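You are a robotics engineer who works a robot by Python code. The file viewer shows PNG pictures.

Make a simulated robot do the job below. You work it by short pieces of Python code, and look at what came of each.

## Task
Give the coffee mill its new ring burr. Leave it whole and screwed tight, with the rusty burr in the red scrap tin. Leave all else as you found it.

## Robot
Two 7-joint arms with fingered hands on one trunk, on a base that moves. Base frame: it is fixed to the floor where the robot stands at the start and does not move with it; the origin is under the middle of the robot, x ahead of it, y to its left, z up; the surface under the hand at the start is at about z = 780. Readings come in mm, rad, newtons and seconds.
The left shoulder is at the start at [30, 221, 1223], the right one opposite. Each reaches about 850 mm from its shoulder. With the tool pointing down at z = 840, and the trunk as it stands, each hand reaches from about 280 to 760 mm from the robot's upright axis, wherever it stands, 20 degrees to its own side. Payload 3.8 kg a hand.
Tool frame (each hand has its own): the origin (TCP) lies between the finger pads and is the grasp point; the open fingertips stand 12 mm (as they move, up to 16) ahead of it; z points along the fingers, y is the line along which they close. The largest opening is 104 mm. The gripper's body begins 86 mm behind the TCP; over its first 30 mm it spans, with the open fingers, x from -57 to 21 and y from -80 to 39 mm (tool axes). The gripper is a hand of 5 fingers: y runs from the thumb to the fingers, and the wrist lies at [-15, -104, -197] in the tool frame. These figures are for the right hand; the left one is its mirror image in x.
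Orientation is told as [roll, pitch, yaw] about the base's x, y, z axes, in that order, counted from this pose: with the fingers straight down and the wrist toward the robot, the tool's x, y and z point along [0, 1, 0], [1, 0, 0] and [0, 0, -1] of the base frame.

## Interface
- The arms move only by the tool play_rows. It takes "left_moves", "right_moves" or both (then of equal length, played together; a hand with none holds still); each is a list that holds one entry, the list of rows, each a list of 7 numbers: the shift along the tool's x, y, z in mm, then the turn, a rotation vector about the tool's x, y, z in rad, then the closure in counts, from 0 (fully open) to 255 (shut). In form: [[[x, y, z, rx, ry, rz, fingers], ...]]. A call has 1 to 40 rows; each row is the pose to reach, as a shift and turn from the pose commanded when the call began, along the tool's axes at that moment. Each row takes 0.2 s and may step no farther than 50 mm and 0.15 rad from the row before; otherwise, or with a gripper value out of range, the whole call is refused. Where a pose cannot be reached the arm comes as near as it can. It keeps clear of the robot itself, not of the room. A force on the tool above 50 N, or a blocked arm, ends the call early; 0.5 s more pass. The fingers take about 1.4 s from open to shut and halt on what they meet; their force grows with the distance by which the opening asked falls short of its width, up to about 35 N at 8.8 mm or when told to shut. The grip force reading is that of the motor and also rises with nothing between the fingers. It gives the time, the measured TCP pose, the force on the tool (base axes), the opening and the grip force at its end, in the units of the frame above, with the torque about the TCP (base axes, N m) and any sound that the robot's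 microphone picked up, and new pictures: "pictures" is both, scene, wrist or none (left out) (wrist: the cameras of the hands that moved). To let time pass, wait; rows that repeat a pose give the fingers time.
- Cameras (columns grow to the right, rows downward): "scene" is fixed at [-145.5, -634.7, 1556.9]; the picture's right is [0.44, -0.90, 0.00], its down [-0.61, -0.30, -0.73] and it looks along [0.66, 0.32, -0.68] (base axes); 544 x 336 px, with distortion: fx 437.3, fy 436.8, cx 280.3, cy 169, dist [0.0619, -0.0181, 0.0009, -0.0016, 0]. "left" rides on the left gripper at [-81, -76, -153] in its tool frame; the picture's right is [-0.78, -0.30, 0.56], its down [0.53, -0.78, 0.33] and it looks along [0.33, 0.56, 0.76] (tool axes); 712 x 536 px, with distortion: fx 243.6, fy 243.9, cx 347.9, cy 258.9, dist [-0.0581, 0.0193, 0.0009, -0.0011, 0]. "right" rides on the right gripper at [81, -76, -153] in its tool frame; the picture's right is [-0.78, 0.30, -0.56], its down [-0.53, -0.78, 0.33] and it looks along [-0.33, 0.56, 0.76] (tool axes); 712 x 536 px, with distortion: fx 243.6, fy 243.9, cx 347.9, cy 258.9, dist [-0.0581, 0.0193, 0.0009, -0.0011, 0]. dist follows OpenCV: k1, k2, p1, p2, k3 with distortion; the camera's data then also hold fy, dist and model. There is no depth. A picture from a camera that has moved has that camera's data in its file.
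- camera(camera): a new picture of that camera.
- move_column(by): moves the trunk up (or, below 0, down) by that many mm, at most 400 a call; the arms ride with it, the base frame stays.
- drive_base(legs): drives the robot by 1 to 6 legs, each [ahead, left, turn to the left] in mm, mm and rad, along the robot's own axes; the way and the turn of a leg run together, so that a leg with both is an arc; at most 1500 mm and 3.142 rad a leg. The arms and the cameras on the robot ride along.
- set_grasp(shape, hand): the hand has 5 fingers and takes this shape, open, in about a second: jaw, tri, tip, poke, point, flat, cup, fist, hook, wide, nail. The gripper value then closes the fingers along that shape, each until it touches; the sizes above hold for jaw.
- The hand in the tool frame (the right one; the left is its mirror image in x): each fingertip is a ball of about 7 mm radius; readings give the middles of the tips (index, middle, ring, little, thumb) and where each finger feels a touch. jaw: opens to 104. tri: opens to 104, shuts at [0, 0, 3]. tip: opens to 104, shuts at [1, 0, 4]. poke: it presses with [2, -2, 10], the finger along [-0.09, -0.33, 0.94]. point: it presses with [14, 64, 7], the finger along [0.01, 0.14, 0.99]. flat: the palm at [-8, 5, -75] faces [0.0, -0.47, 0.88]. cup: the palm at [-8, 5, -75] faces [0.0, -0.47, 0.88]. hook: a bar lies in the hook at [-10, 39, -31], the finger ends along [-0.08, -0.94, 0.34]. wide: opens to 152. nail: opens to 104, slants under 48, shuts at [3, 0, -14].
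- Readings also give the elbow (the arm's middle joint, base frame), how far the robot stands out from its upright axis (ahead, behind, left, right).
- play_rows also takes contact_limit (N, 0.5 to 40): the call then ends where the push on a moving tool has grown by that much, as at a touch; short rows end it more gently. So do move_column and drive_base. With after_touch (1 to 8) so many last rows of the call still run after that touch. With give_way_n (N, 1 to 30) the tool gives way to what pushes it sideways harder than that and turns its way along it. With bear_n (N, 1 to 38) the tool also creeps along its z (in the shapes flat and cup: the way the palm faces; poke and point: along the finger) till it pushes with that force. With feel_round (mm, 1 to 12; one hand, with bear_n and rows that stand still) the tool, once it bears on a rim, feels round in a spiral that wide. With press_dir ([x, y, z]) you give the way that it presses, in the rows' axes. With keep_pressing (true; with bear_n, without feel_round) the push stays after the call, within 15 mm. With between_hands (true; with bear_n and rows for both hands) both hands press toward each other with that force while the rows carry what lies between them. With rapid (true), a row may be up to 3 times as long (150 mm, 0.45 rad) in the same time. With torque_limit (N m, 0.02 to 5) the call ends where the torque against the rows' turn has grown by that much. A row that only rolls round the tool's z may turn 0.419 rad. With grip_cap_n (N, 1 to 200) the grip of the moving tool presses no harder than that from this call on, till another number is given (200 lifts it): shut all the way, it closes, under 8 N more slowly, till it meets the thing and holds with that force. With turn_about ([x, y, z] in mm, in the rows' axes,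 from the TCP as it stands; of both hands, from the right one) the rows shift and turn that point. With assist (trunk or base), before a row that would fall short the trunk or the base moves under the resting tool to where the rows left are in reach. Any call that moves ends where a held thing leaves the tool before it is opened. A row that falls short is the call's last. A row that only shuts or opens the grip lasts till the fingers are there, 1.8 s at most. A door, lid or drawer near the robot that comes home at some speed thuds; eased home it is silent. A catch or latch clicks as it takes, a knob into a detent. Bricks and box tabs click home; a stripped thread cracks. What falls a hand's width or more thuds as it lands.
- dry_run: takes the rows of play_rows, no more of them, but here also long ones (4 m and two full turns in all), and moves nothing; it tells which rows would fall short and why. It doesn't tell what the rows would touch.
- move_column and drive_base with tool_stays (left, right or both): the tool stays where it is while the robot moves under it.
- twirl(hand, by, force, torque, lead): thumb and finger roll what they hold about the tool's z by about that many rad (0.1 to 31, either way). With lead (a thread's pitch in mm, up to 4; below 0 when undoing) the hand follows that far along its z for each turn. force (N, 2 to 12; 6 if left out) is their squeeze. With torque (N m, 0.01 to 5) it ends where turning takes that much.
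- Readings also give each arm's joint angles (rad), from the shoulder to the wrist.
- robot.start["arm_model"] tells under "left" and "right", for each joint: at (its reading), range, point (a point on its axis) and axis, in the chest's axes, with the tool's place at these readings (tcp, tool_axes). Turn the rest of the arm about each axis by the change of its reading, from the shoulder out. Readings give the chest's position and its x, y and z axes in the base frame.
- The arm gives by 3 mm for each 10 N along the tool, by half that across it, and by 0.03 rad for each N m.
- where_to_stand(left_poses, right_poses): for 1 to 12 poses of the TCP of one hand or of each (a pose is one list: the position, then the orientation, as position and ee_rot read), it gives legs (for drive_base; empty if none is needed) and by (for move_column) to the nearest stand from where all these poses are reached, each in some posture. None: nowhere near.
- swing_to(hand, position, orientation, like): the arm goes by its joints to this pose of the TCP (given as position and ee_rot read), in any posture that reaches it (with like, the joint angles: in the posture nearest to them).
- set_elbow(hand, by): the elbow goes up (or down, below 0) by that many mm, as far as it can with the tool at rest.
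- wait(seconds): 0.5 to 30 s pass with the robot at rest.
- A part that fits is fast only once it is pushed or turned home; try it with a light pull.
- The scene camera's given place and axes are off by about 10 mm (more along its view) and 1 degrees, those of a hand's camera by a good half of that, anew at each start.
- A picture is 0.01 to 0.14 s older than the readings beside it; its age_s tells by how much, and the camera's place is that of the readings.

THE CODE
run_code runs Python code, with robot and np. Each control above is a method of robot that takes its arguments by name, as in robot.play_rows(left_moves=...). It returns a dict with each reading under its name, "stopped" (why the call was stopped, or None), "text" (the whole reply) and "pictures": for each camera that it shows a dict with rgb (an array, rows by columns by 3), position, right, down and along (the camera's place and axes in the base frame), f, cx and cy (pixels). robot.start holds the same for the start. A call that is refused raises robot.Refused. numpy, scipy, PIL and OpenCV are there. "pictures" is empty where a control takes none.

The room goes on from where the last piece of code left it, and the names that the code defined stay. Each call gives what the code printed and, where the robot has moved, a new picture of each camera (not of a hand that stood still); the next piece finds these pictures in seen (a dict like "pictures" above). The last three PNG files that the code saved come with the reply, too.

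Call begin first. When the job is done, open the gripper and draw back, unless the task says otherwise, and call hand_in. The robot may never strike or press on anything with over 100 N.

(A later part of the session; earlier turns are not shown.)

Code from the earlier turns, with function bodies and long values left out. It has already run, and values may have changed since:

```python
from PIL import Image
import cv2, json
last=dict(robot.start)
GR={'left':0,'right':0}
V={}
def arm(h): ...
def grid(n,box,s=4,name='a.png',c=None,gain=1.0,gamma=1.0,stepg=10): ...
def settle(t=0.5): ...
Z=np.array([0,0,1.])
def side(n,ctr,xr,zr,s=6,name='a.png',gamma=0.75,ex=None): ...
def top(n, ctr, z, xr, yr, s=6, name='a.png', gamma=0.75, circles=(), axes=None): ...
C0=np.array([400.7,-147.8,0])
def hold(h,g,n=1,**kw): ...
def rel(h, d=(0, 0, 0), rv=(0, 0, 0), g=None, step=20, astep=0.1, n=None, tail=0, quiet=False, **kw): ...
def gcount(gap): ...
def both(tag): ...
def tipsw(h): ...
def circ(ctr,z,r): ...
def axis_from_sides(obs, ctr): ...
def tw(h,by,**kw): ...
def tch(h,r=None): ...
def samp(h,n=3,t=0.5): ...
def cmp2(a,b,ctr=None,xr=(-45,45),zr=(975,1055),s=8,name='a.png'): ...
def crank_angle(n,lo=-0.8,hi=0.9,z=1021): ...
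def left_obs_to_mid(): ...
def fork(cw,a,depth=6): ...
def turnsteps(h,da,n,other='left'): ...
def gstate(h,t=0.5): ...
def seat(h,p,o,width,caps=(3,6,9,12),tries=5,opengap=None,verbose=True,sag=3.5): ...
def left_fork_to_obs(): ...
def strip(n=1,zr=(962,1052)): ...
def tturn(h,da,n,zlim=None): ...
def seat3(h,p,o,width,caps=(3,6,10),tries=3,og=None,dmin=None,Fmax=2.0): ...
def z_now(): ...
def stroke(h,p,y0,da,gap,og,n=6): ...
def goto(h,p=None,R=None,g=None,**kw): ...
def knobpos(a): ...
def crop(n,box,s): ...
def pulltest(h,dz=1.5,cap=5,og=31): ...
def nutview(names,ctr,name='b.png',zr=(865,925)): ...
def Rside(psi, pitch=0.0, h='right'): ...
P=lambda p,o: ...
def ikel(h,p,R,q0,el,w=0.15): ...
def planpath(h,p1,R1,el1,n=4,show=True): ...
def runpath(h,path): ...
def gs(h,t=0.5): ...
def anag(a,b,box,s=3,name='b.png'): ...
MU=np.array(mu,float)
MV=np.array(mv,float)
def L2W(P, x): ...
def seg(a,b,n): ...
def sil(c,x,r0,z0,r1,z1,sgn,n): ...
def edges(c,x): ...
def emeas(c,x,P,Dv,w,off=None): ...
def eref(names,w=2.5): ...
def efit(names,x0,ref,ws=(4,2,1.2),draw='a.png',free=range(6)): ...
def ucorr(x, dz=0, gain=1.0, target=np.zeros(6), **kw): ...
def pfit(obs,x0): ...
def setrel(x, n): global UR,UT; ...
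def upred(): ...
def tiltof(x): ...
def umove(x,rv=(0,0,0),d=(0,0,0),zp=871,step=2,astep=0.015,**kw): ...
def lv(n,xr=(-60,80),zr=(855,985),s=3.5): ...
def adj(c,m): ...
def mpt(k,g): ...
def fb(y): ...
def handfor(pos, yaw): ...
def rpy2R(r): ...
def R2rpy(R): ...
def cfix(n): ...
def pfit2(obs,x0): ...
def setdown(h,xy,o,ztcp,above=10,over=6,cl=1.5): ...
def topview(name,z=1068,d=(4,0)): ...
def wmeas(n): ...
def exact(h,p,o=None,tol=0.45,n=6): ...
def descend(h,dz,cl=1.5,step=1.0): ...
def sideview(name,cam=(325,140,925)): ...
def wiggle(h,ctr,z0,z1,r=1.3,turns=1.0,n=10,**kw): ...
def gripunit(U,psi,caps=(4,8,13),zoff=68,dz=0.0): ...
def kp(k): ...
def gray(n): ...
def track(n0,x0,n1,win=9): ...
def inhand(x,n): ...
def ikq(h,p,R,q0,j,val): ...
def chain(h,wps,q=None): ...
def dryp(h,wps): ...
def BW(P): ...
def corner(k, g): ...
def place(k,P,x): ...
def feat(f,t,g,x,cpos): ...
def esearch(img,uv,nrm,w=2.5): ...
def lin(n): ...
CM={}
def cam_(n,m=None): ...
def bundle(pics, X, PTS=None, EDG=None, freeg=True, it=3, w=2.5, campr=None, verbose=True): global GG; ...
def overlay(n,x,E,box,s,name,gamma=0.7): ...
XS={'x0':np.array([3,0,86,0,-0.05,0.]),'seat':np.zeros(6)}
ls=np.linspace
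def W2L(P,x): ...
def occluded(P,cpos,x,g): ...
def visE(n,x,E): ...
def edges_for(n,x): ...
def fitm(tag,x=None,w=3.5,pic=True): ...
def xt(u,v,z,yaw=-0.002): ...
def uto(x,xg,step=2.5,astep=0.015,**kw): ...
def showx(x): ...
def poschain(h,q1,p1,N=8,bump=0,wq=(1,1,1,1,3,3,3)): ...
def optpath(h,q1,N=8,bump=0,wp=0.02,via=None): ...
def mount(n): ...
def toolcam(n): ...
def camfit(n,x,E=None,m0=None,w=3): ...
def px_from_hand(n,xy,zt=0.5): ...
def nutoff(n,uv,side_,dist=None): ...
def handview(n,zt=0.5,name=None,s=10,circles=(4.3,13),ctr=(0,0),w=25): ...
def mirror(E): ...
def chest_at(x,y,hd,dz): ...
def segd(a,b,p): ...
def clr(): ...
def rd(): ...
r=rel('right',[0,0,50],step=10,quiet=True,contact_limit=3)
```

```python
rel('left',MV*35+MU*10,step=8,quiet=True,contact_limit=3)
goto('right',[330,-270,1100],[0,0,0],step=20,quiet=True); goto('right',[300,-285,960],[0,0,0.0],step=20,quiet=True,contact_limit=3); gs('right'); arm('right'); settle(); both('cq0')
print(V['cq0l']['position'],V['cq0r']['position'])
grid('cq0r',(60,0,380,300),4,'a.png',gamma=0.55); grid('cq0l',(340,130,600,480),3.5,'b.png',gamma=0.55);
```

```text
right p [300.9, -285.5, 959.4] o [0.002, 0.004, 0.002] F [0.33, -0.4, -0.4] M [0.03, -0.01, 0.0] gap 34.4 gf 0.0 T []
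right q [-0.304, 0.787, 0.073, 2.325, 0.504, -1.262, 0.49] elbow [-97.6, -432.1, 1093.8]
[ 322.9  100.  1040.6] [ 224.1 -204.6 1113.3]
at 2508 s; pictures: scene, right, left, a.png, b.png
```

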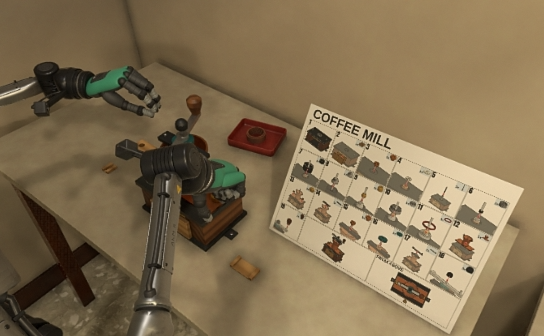

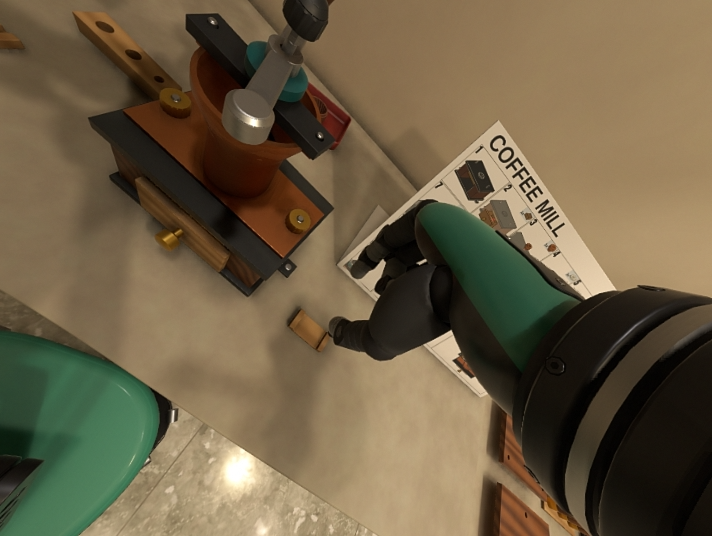

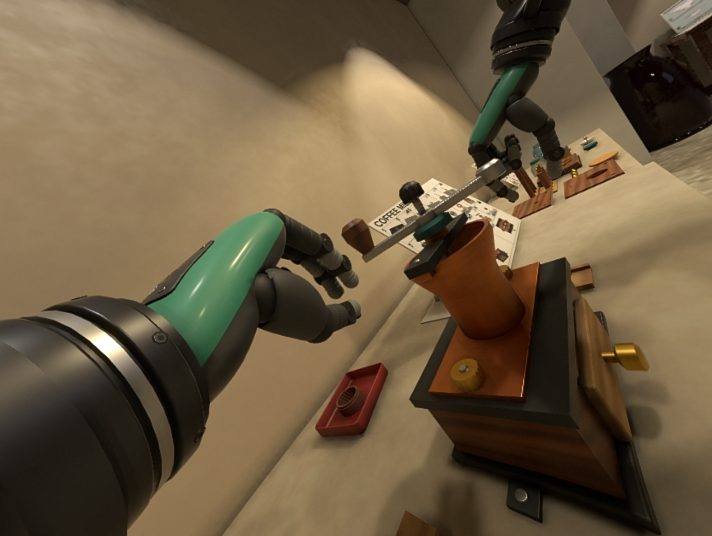

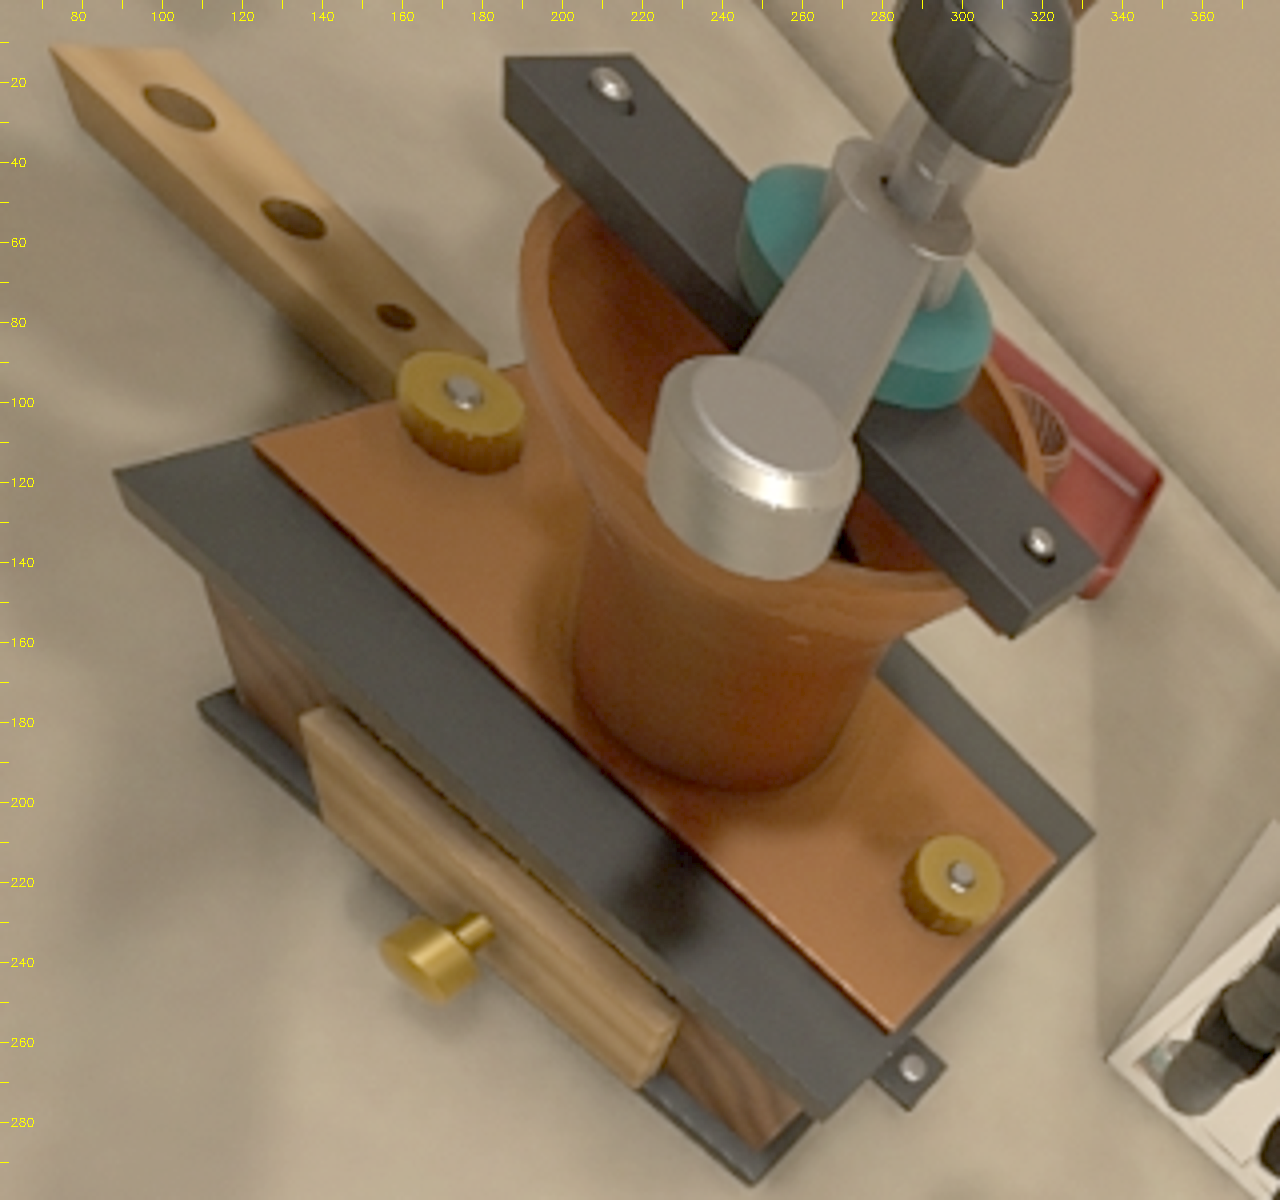

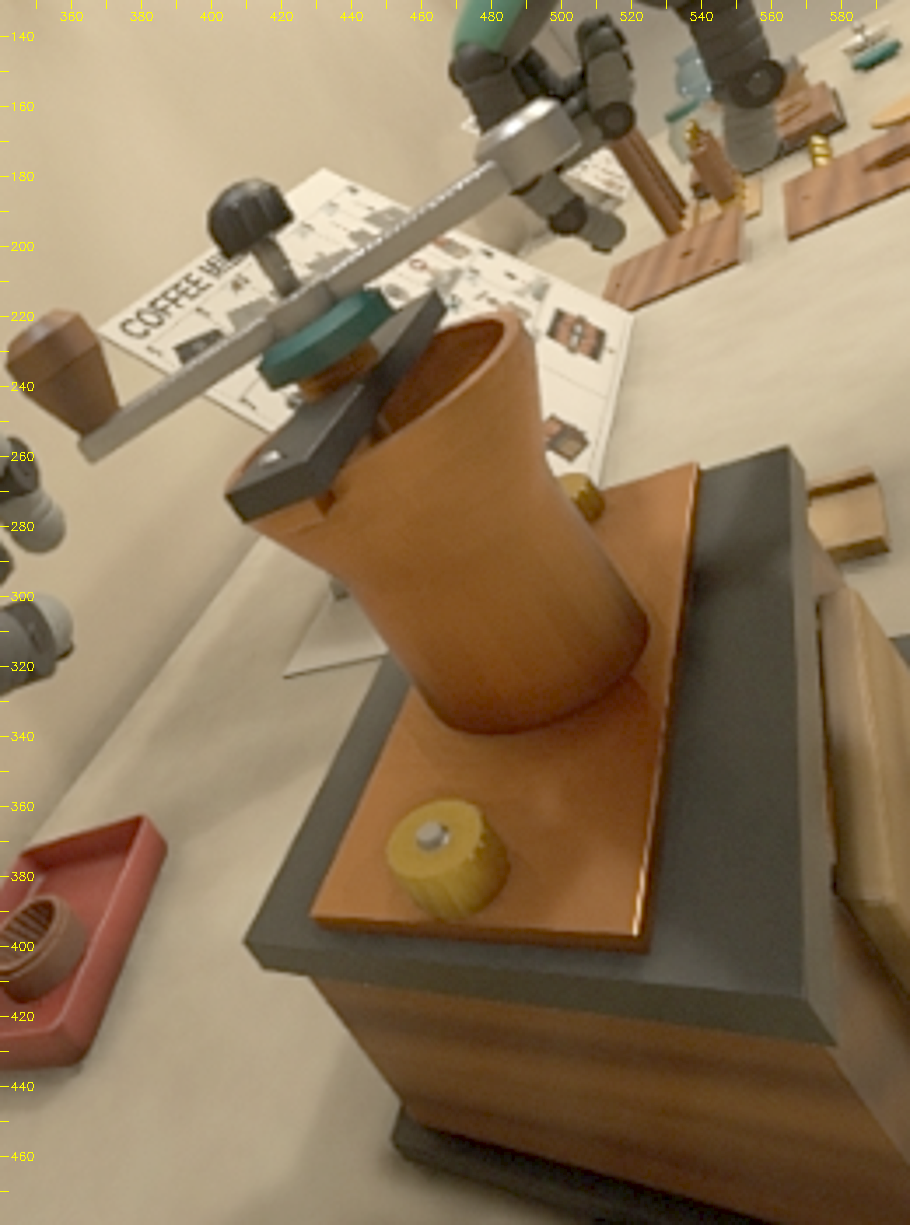

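```python
EALL=[(('pFL','pFR'),ls(.02,.95,24)),(('pBL','pFL'),ls(.6,.95,8)),(('pBR','pFR'),ls(.05,.95,14)),(('pBR','pBL'),ls(.02,.2,8)),(('xBR','xFR'),ls(.03,.97,20)),(('xBR','xBL'),ls(.02,.2,8)),(('xFL','xBL'),ls(.02,.3,8)),(('xFLb','xFRb'),ls(.02,.9,14))]
ELL=[(('xBL','xFL'),ls(.03,.97,20)),(('xBLb','xFLb'),ls(.15,.9,14)),(('xBL','xBR'),ls(.02,.4,12)),(('pBL','pBR'),ls(.02,.3,10)),(('pFL','pFR'),ls(.02,.95,20)),(('xFR','xBR'),ls(.02,.2,6)),(('xFL','xFR'),ls(.05,.95,14)),(('pBLb','pFLb'),ls(.05,.95,12))]
camfit('cq0r',XS['seat'],E=EALL,m0=CM['z4'],w=3.5); camfit('cq0r',XS['seat'],E=EALL,m0=CM['cq0r'],w=2)
camfit('cq0l',XS['seat'],E=ELL,m0=CM['y15'],w=3.5); camfit('cq0l',XS['seat'],E=ELL,m0=CM['cq0l'],w=2)
print(CM['cq0r'],CM['cq0l'])
a=overlay('cq0r',XS['seat'],EALL,(60,60,360,300),2.5,None,.6); b=overlay('cq0l',XS['seat'],ELL,(380,220,620,460),2.5,None,.6); Image.fromarray(np.hstack([a,b])).save('c.png')
Image.fromarray(np.hstack([side(cam_(k),C0,(-35,35),(955,1065),s=10,name=None,gamma=0.5) for k in ('cq0l','cq0r')])).save('a.png')
for k in ('cq0l','cq0r'):
    d=C0[:2]-cam_(k)['position'][:2]; d/=np.linalg.norm(d); print(k,'right dir',d[1],-d[0])
grid('cq0r',(260,0,340,70),12,'b.png',gamma=0.7);
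```

```text
[ 3.014  2.569 -1.731  5.289 -5.035 -2.329] [ 2.199 -2.689 -0.128 -2.883 -0.818 -6.431]
cq0l right dir -0.9500126723210699 -0.312211342570028
cq0r right dir 0.3293285621047121 -0.9442153876007544
at 2508 s; pictures: c.png, a.png, b.png
```

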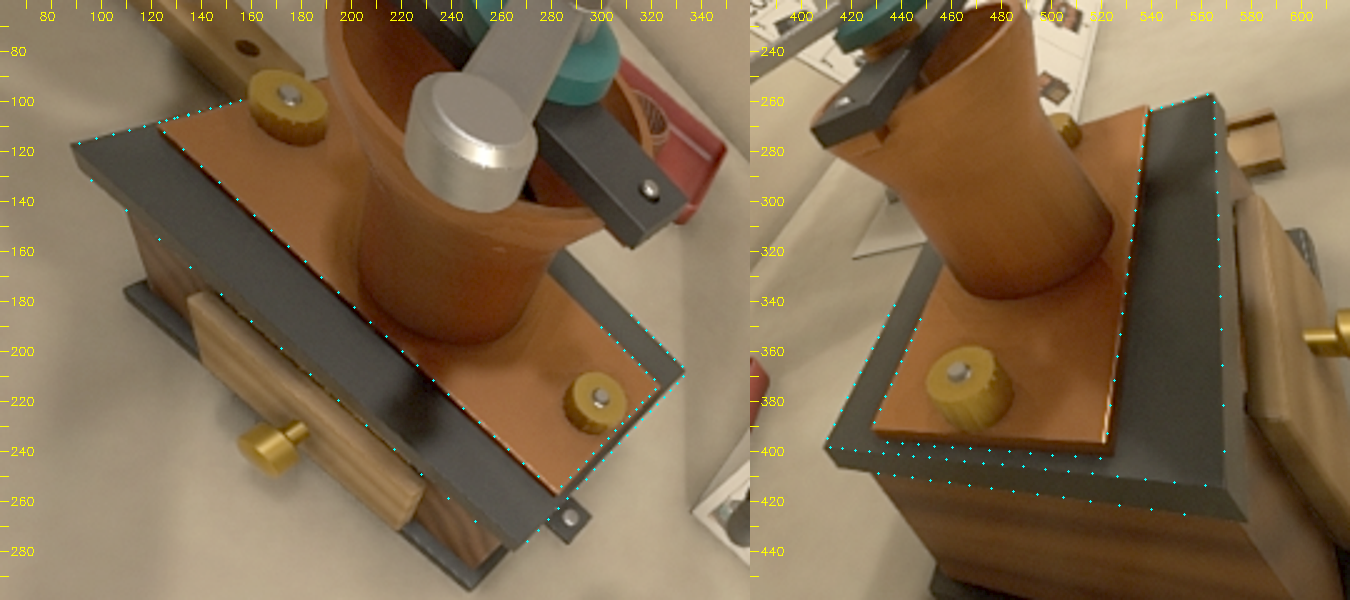

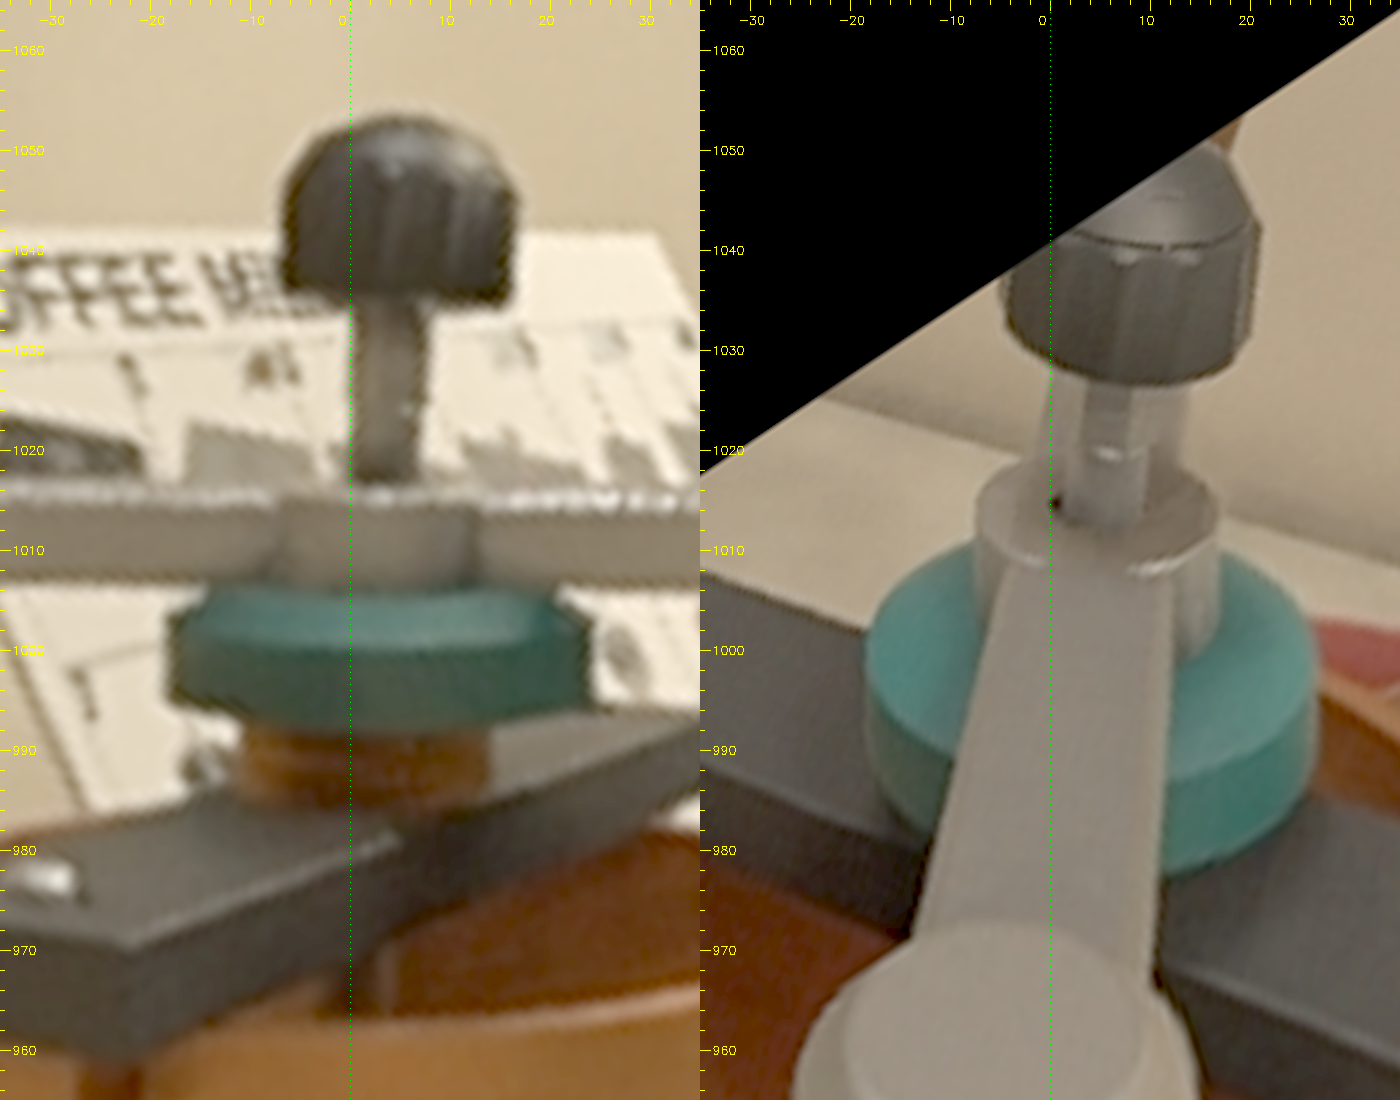

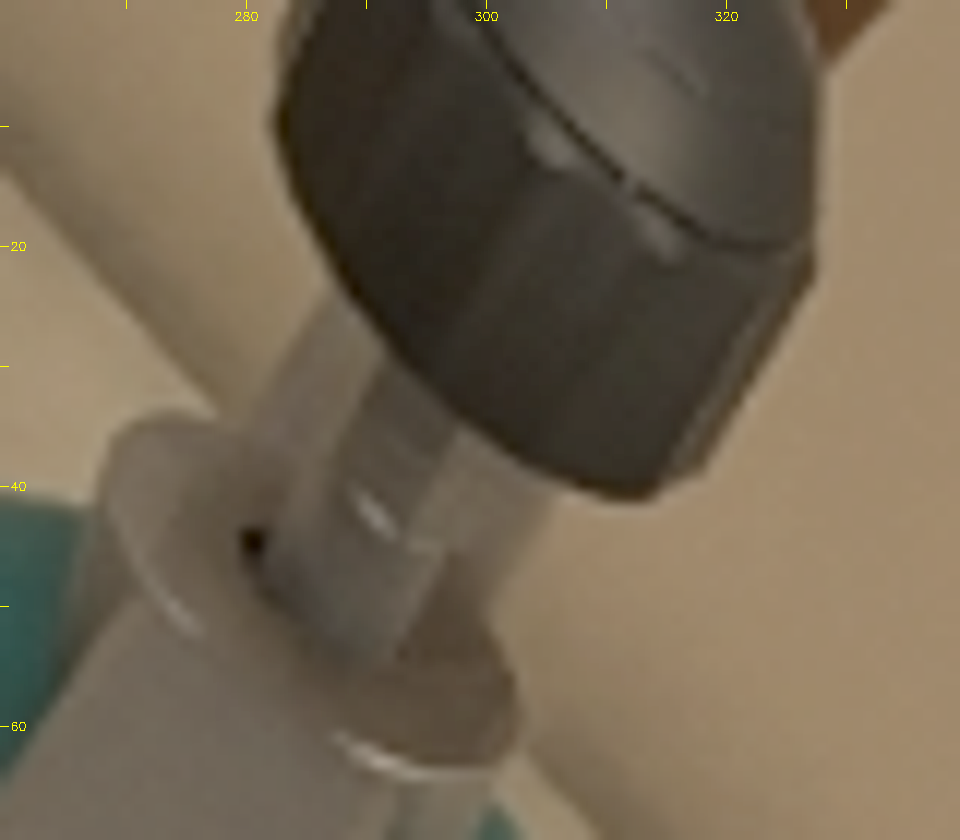

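```python
ims=[]
for k in ['s2','s3']:
    ims.append(np.asarray(V[k]['rgb']).astype(np.uint8))
Image.fromarray(np.hstack(ims)).save('a.png')
ims=[]
for k,zr in (('cp6l',(1005,1060)),('cp5l',(1005,1060)),('cq0l',(1005,1060)),('b2l',(1005,1060))):
    ims.append(side(k,C0,(-8,22) if k!='b2l' else (-15,15),zr,s=14,name=None,gamma=0.6))
Image.fromarray(np.hstack(ims)).save('b.png')
Image.fromarray(np.hstack([grid('y16',(370,150,450,230),9,None,gamma=0.5),grid('x0l',(440,125,520,205),9,None,gamma=0.5)])).save('c.png')
```

```text
at 2508 s; pictures: a.png, b.png, c.png
```

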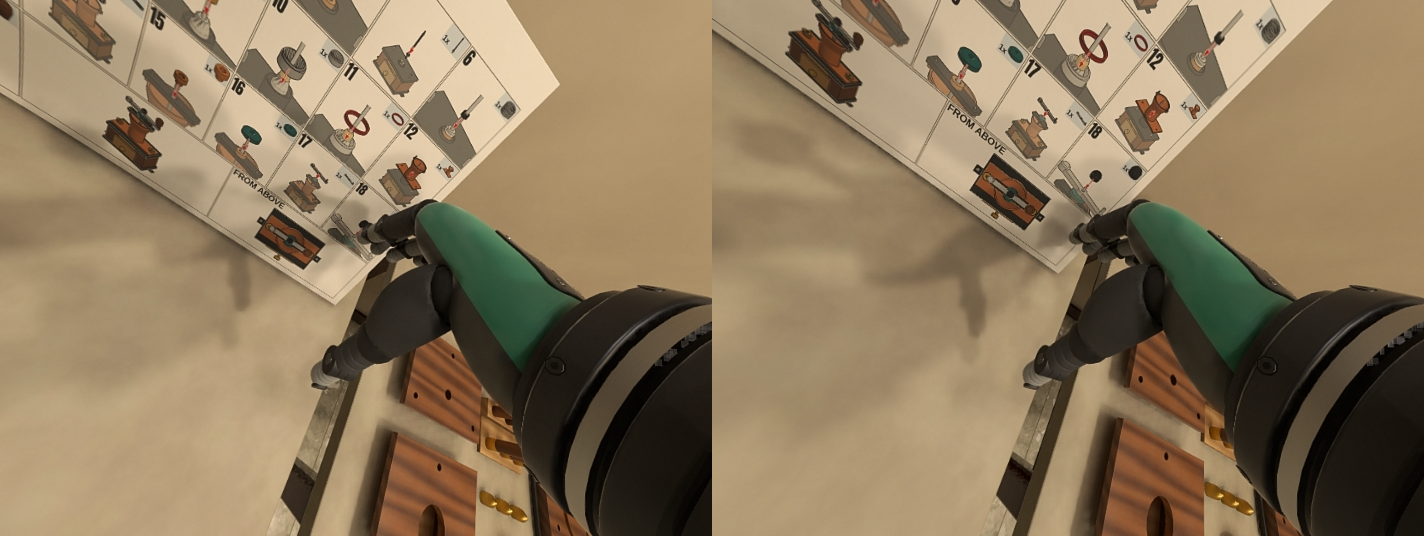

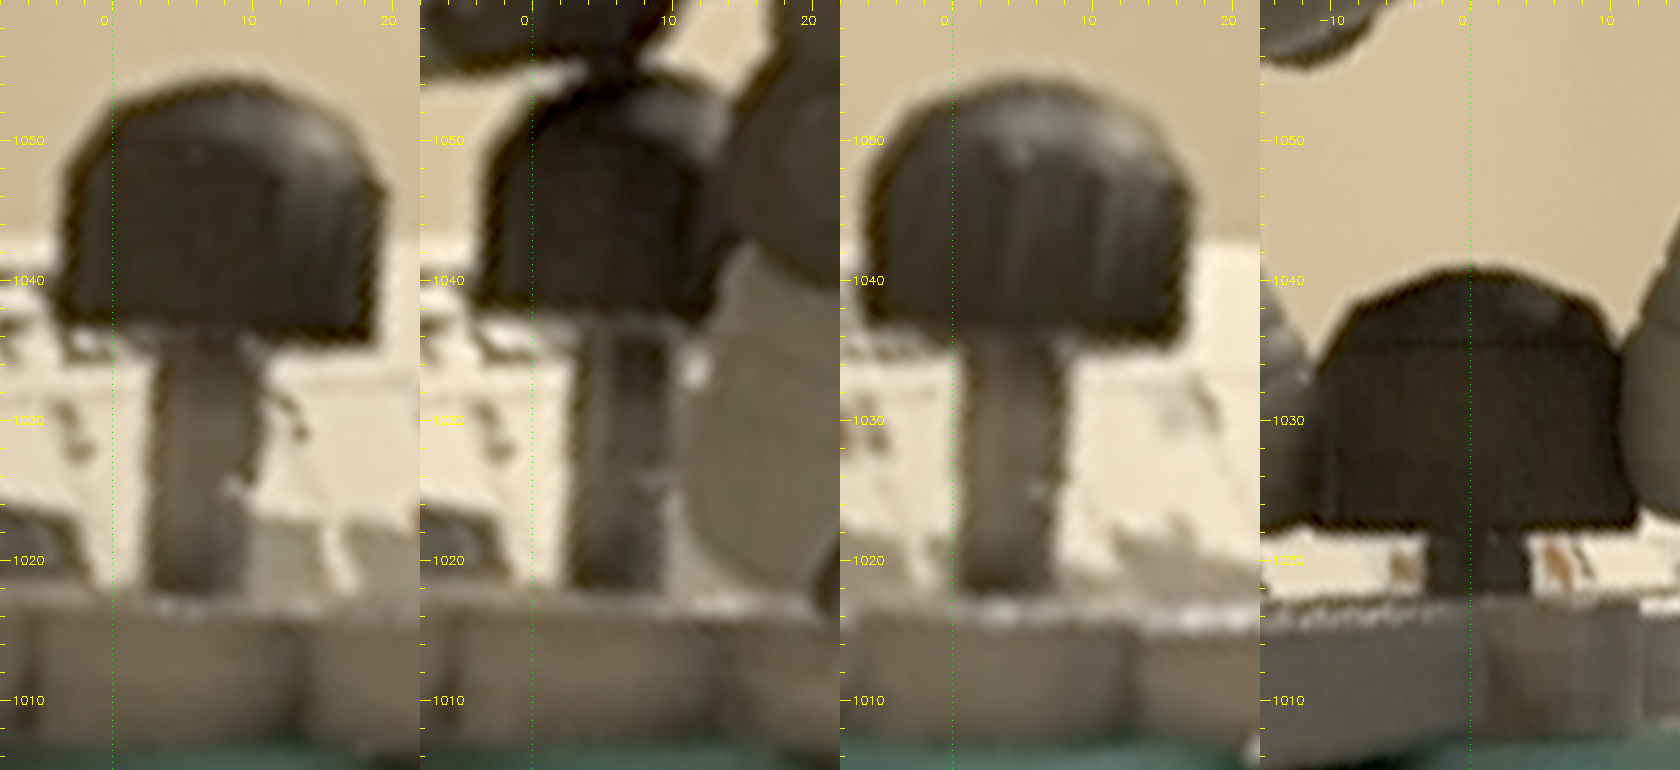

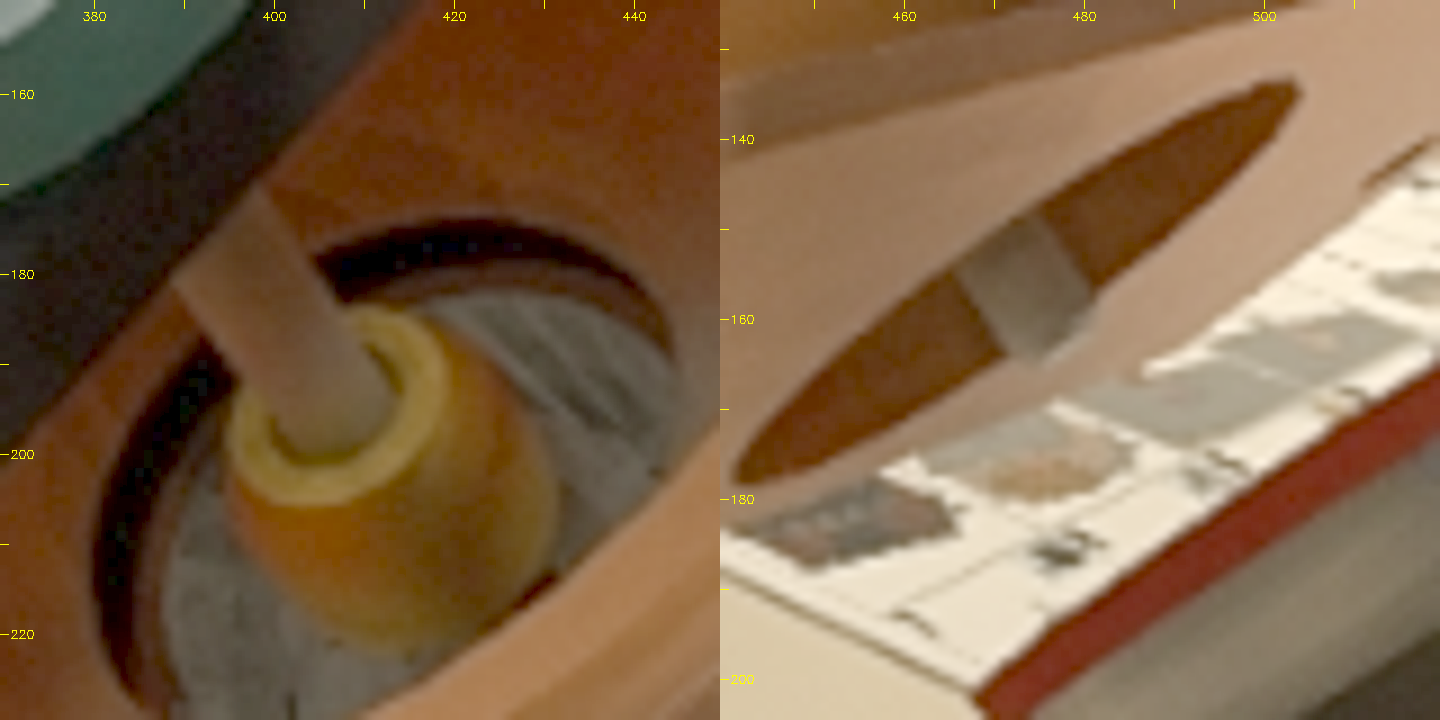

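```python
goto('right',[355,-295,965],[0,0,0.5],step=15,quiet=True,contact_limit=3); arm('right')
goto('left',[460,20,1020],[0,-0.6,-1.0],step=15,quiet=True,contact_limit=3); goto('left',V['y5']['tp'],V['y5']['tR'],step=10,quiet=True,contact_limit=3); arm('left'); settle(); both('cq1')
ELL2=[(('xBL','xFL'),ls(.03,.97,20)),(('xBL','xBR'),ls(.02,.2,8)),(('pBL','pBR'),ls(.02,.15,6)),(('pFL','pFR'),ls(.02,.95,20)),(('xFR','xBR'),ls(.02,.2,6)),(('xFL','xFR'),ls(.05,.95,14)),(('pBL','pFL'),ls(.05,.95,12)),(('xFLb','xFRb'),ls(.05,.9,10))]
for n,E,m0 in (('cq1r',EALL,CM['z4']),('cq1l',ELL2,CM['y15']),('y5',ELL2,CM['y15'])):
    camfit(n,XS['seat'],E=E,m0=m0,w=3.5); camfit(n,XS['seat'],E=E,m0=CM[n],w=2); c=cam_(n); d=C0[:2]-c['position'][:2]; d/=np.linalg.norm(d); print(n,CM[n].round(1),c['position'].round(),'right dir',round(d[1],3),round(-d[0],3))
Image.fromarray(np.hstack([side(cam_(k),C0,(-30,30),(925,1065),s=9,name=None,gamma=0.5) for k in ('y5','cq1l','cq1r')])).save('a.png')
a=overlay('cq1r',XS['seat'],EALL,(100,100,400,380),2.5,None,.6); b=overlay('cq1l',XS['seat'],ELL2,(400,120,660,400),2.5,None,.6); Image.fromarray(np.hstack([a,b])).save('c.png')
```

```text
right q [-0.035, 0.939, -0.035, 2.025, 1.023, -1.108, -0.119] elbow [-41.2, -459.2, 1123.6]
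left q [0.74, 0.574, -0.93, 1.77, 0.737, -0.773, 0.195] elbow [119.4, 357.4, 1113.8]
cq1r [ 1.4  0.9 -3.1  1.3  0.9 -1.9] [ 245. -265. 1118.] right dir 0.603 -0.798
cq1l [ 1.2 -0.9  0.7  0.9  1.1 -9.7] [ 296.   27. 1130.] right dir -0.858 -0.514
y5 [-0.1 -0.8  0.1  2.6  4.7 -5.6] [ 296.   27. 1129.] right dir -0.859 -0.512
at 2515 s; pictures: scene, right, left, a.png, c.png
```

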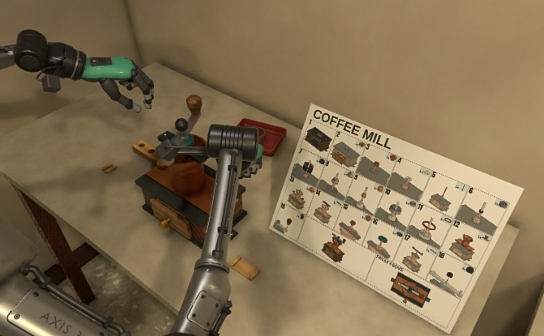

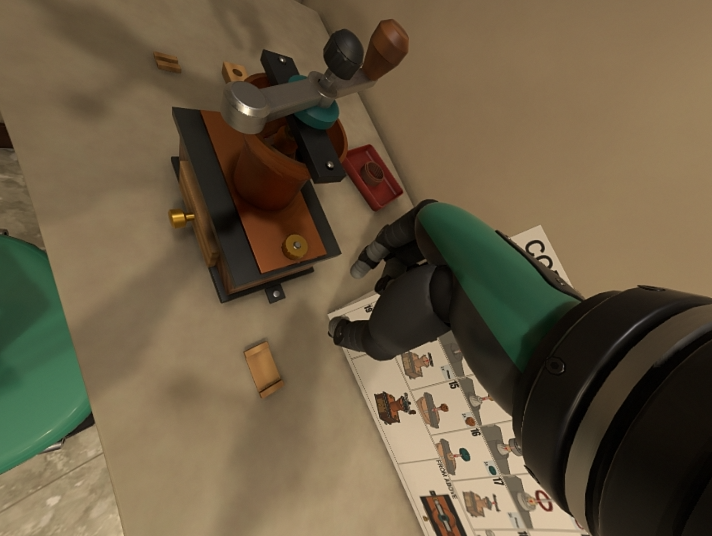

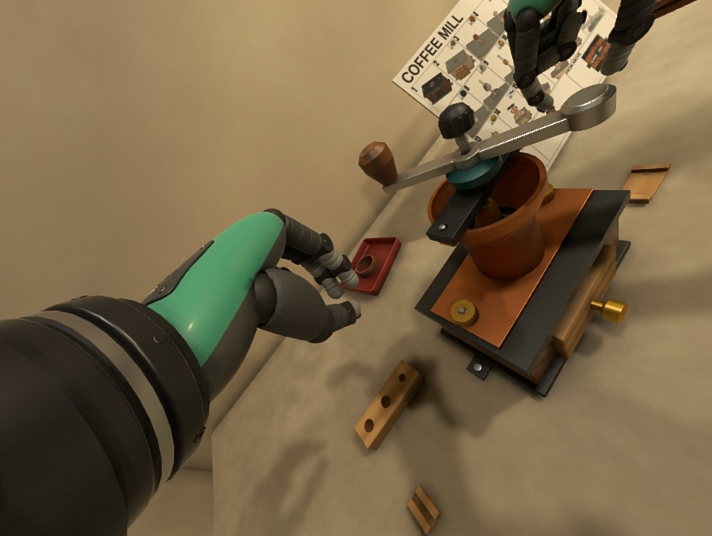

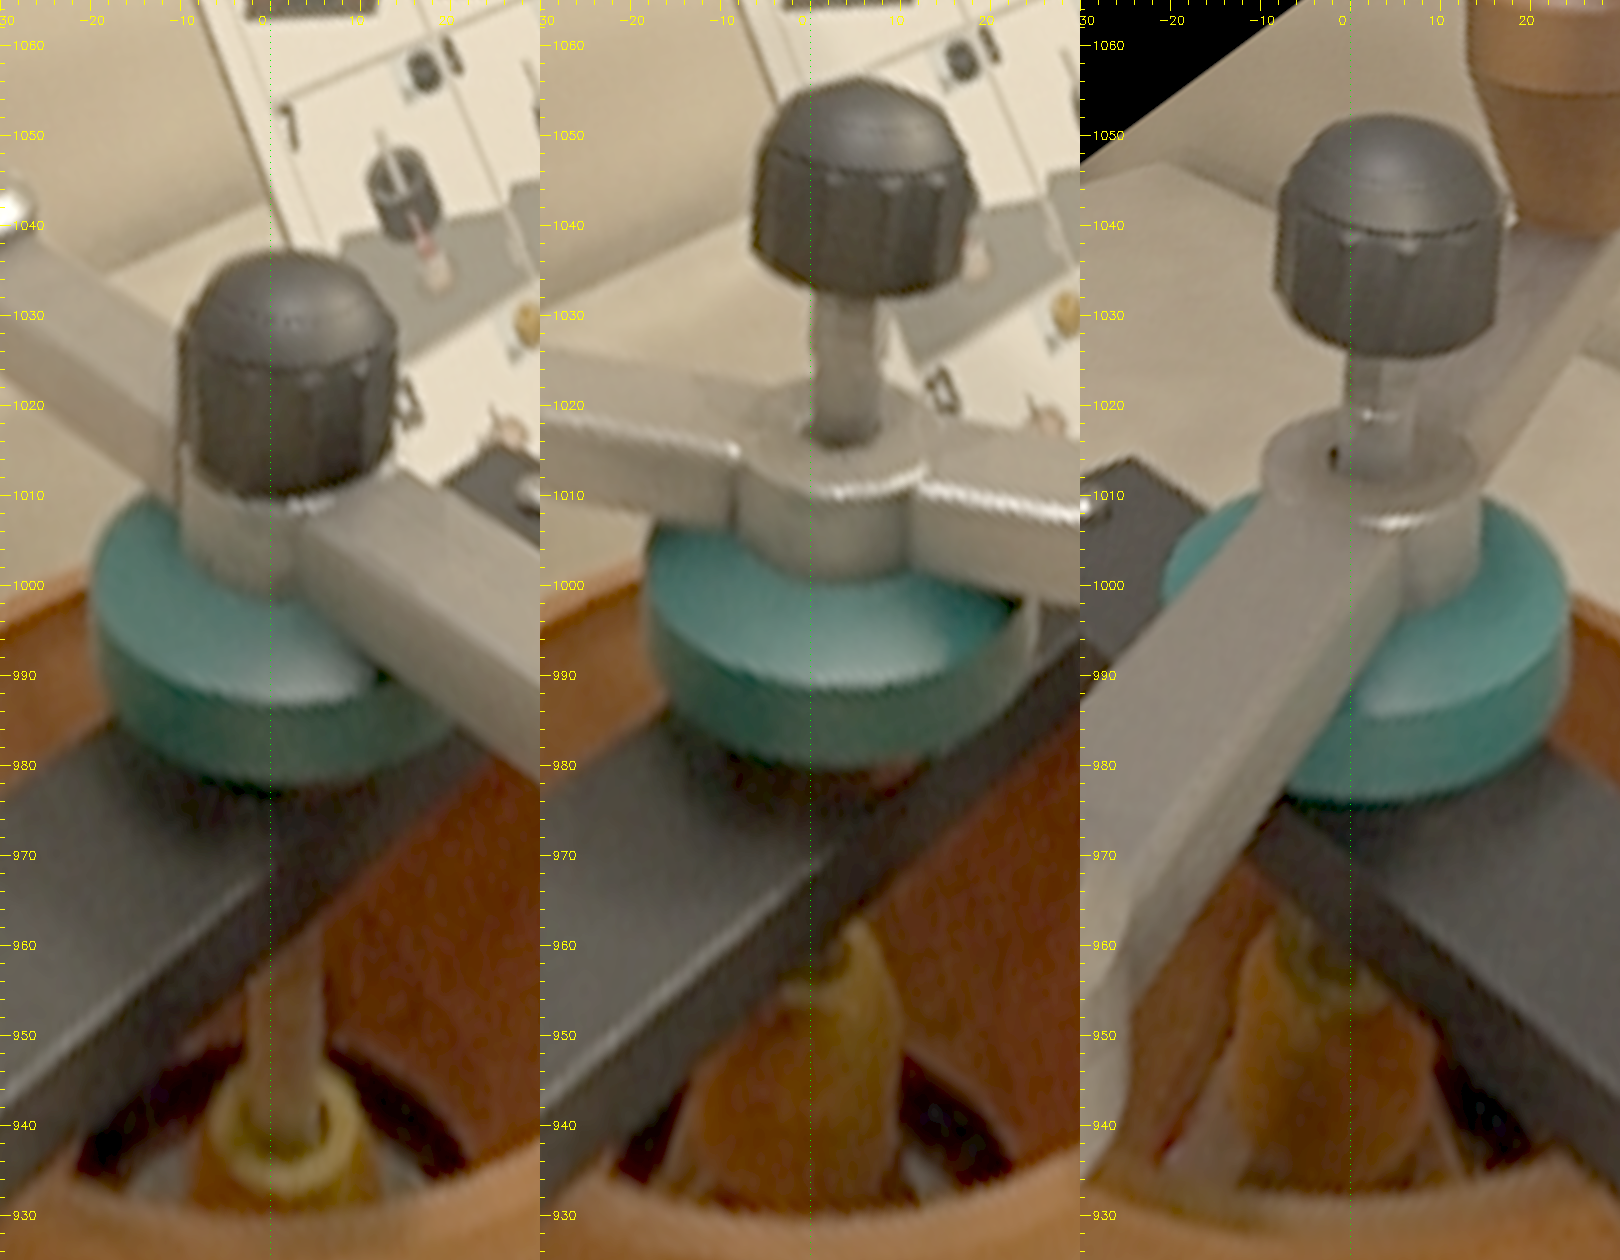

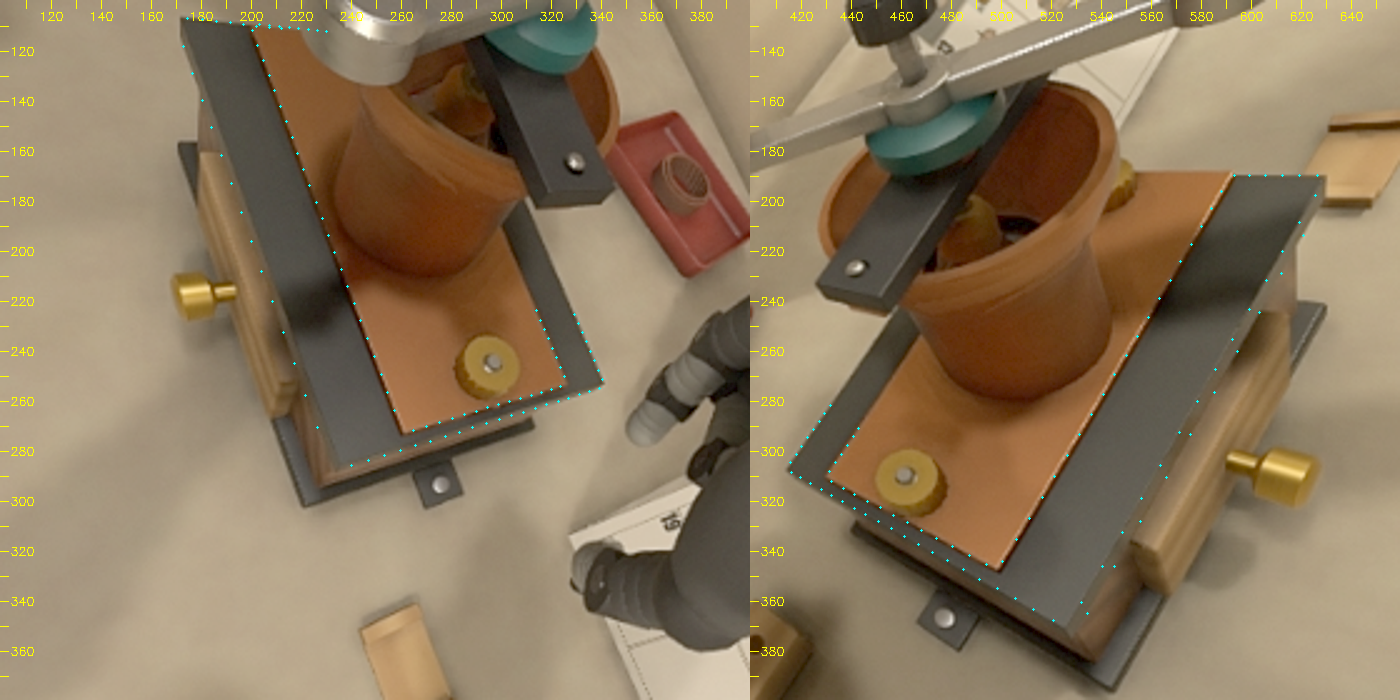

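```python
ks=['h4l','h6l','h7l','h8','h9','h10','h11','c_side','c_top1','c_top2','c_top3','c_side2','c7','c8','c_top4','w_a','w_b','c_top5']
ims=[]
for k in ks:
    a=side(k,C0,(-40,40),(860,925),s=3.6,name=None,gamma=0.55); cv2.putText(a,k+' %d'%V[k]['position'][2],(100,225),0,0.55,(255,255,255),2); ims.append(a)
Image.fromarray(np.vstack([np.hstack(ims[i:i+6]) for i in (0,6,12)])).save('a.png')
Image.fromarray(np.hstack([side(cam_(k),L2W([0,0,871],XS[k[:2]]),(-20,20),(871+XS[k[:2]][2]-15,871+XS[k[:2]][2]+10),s=20,name=None,gamma=0.6) for k in ('x0l','x1l')])).save('b.png'); print(871+XS['x0'][2],871+XS['x1'][2])
```

```text
954.457289338042 937.3546871278796
at 2515 s; pictures: a.png, b.png
```

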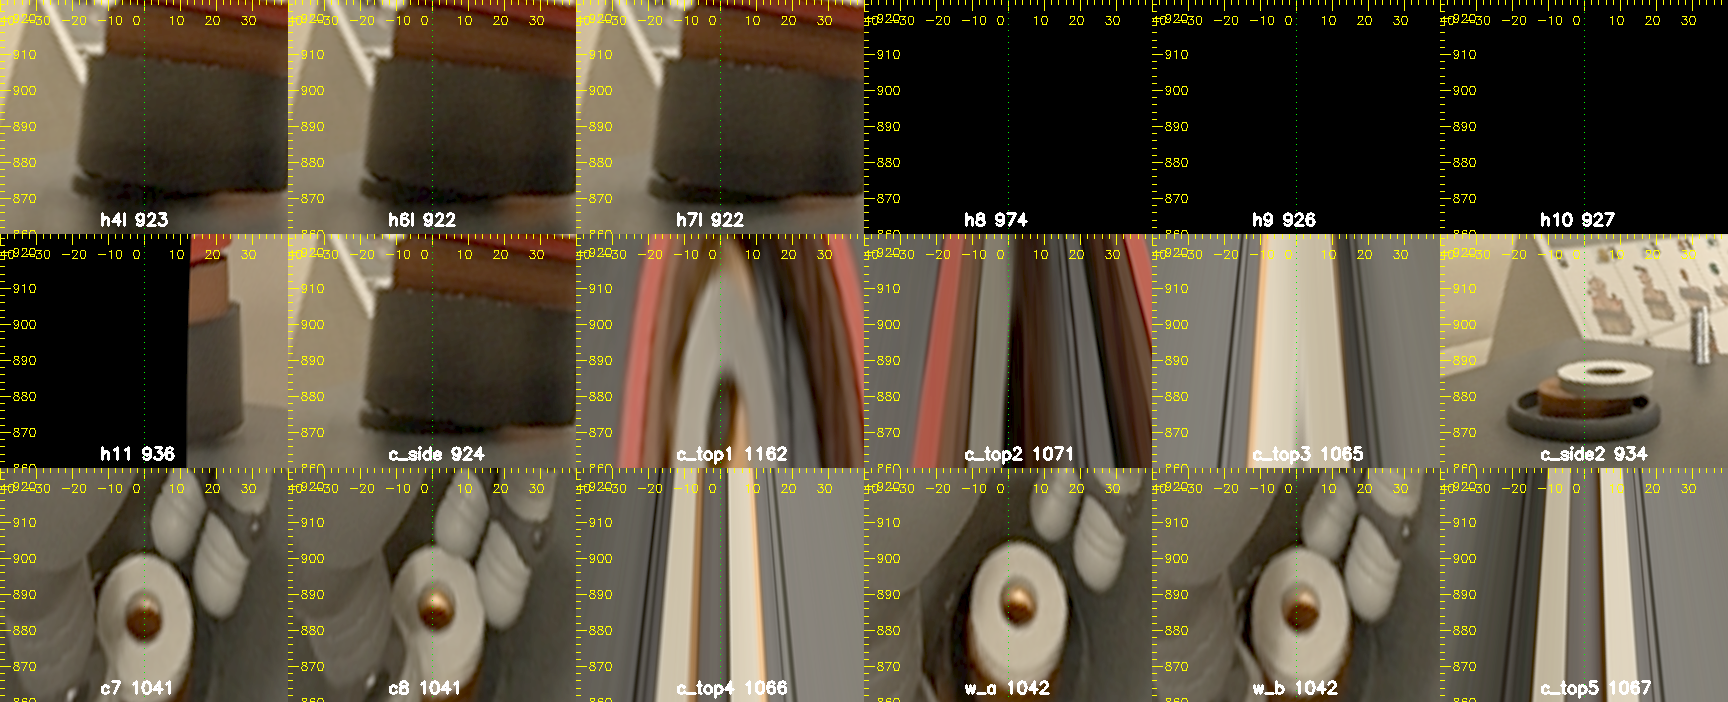

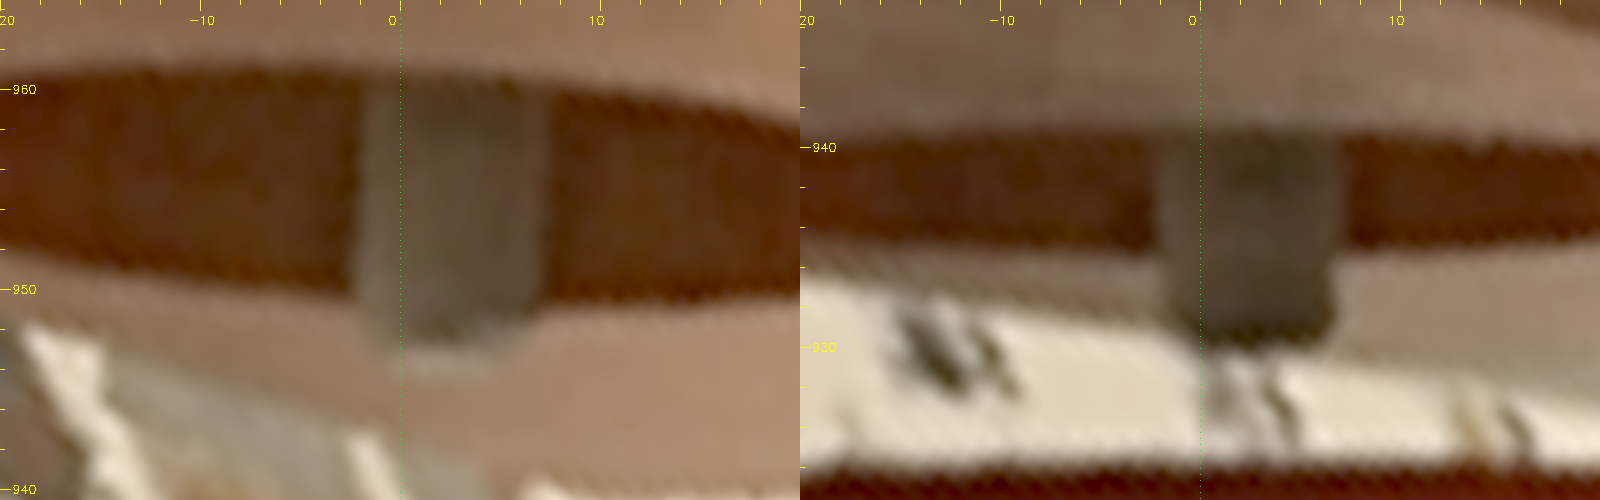

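```python
e=np.array([0.23,0.973,0]); yawP=np.arctan2(-e[1],-e[0]); print(yawP)
hold('left',gcount(42),grip_cap_n=200); ft=np.array(last['left_fingertips']); print(ft)
yv=(ft[0,1]+ft[1,1])/2-np.sqrt(18.5**2-((ft[1,0]-ft[0,0])/2)**2); xv=(ft[0,0]+ft[1,0])/2; print(yv,xv)
RP=rpy2R([0,0,yawP]); cap0=np.array([C0[0]-2.2+0.3,C0[1]-8.3+1.0,1044.5])
pP=cap0-RP@np.array([xv,yv,0])-e*5; print(pP)
ok=dryp('left',[([450,-20,1110],rpy2R([0,0,-1.0])),(pP+Z*60,RP),(pP,RP),(pP+e*18,RP)])
if ok:
    goto('left',[450,-20,1110],[0,0,-1.0],step=20,quiet=True); arm('left')
    goto('left',pP+Z*55,RP,step=15,quiet=True,contact_limit=3); arm('left')
    r=goto('left',pP+Z*22,RP,step=6,quiet=True,contact_limit=2); gs('left'); both('cq2')
    side('cq2r',C0,(-50,50),(1000,1100),s=8,name='a.png',gamma=0.5); top('cq2l',cap0,1047,(-40,40),(-40,40),s=8,name='b.png',gamma=0.5,circles=(11.5,)); print(tipsw('left').round(1))
```

```text
-1.80291786241894
[[ -9.   28.1   4. ]
 [  8.6  27.8   3.9]
 [ 24.8  -7.2 -55.5]
 [ 36.6  -8.  -61.1]
 [ -0.1 -29.4   3.1]]
11.677016253925654 -0.20000000000000018
[ 400.531 -148.647 1044.5  ]
every row is in reach
left q [1.175, 0.394, -0.972, 1.531, 1.18, -1.3, -0.07] elbow [197.7, 307.2, 1197.2]
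left q [1.297, -0.03, -1.051, 1.025, 1.52, -1.422, -0.871] elbow [221.1, 185.0, 1224.9]
left p [402.3, -148.2, 1066.0] o [0.001, -0.002, -1.808] F [0.11, -0.35, -0.03] M [0.02, -0.04, 0.02] gap 41.2 gf 0.0 T []
[[ 387.  -173.4 1062. ]
 [ 404.1 -177.3 1062.2]
 [ 428.1 -146.9 1121.5]
 [ 439.7 -148.9 1127.1]
 [ 409.1 -119.6 1062.8]]
at 2526 s; pictures: scene, left, a.png, b.png
```

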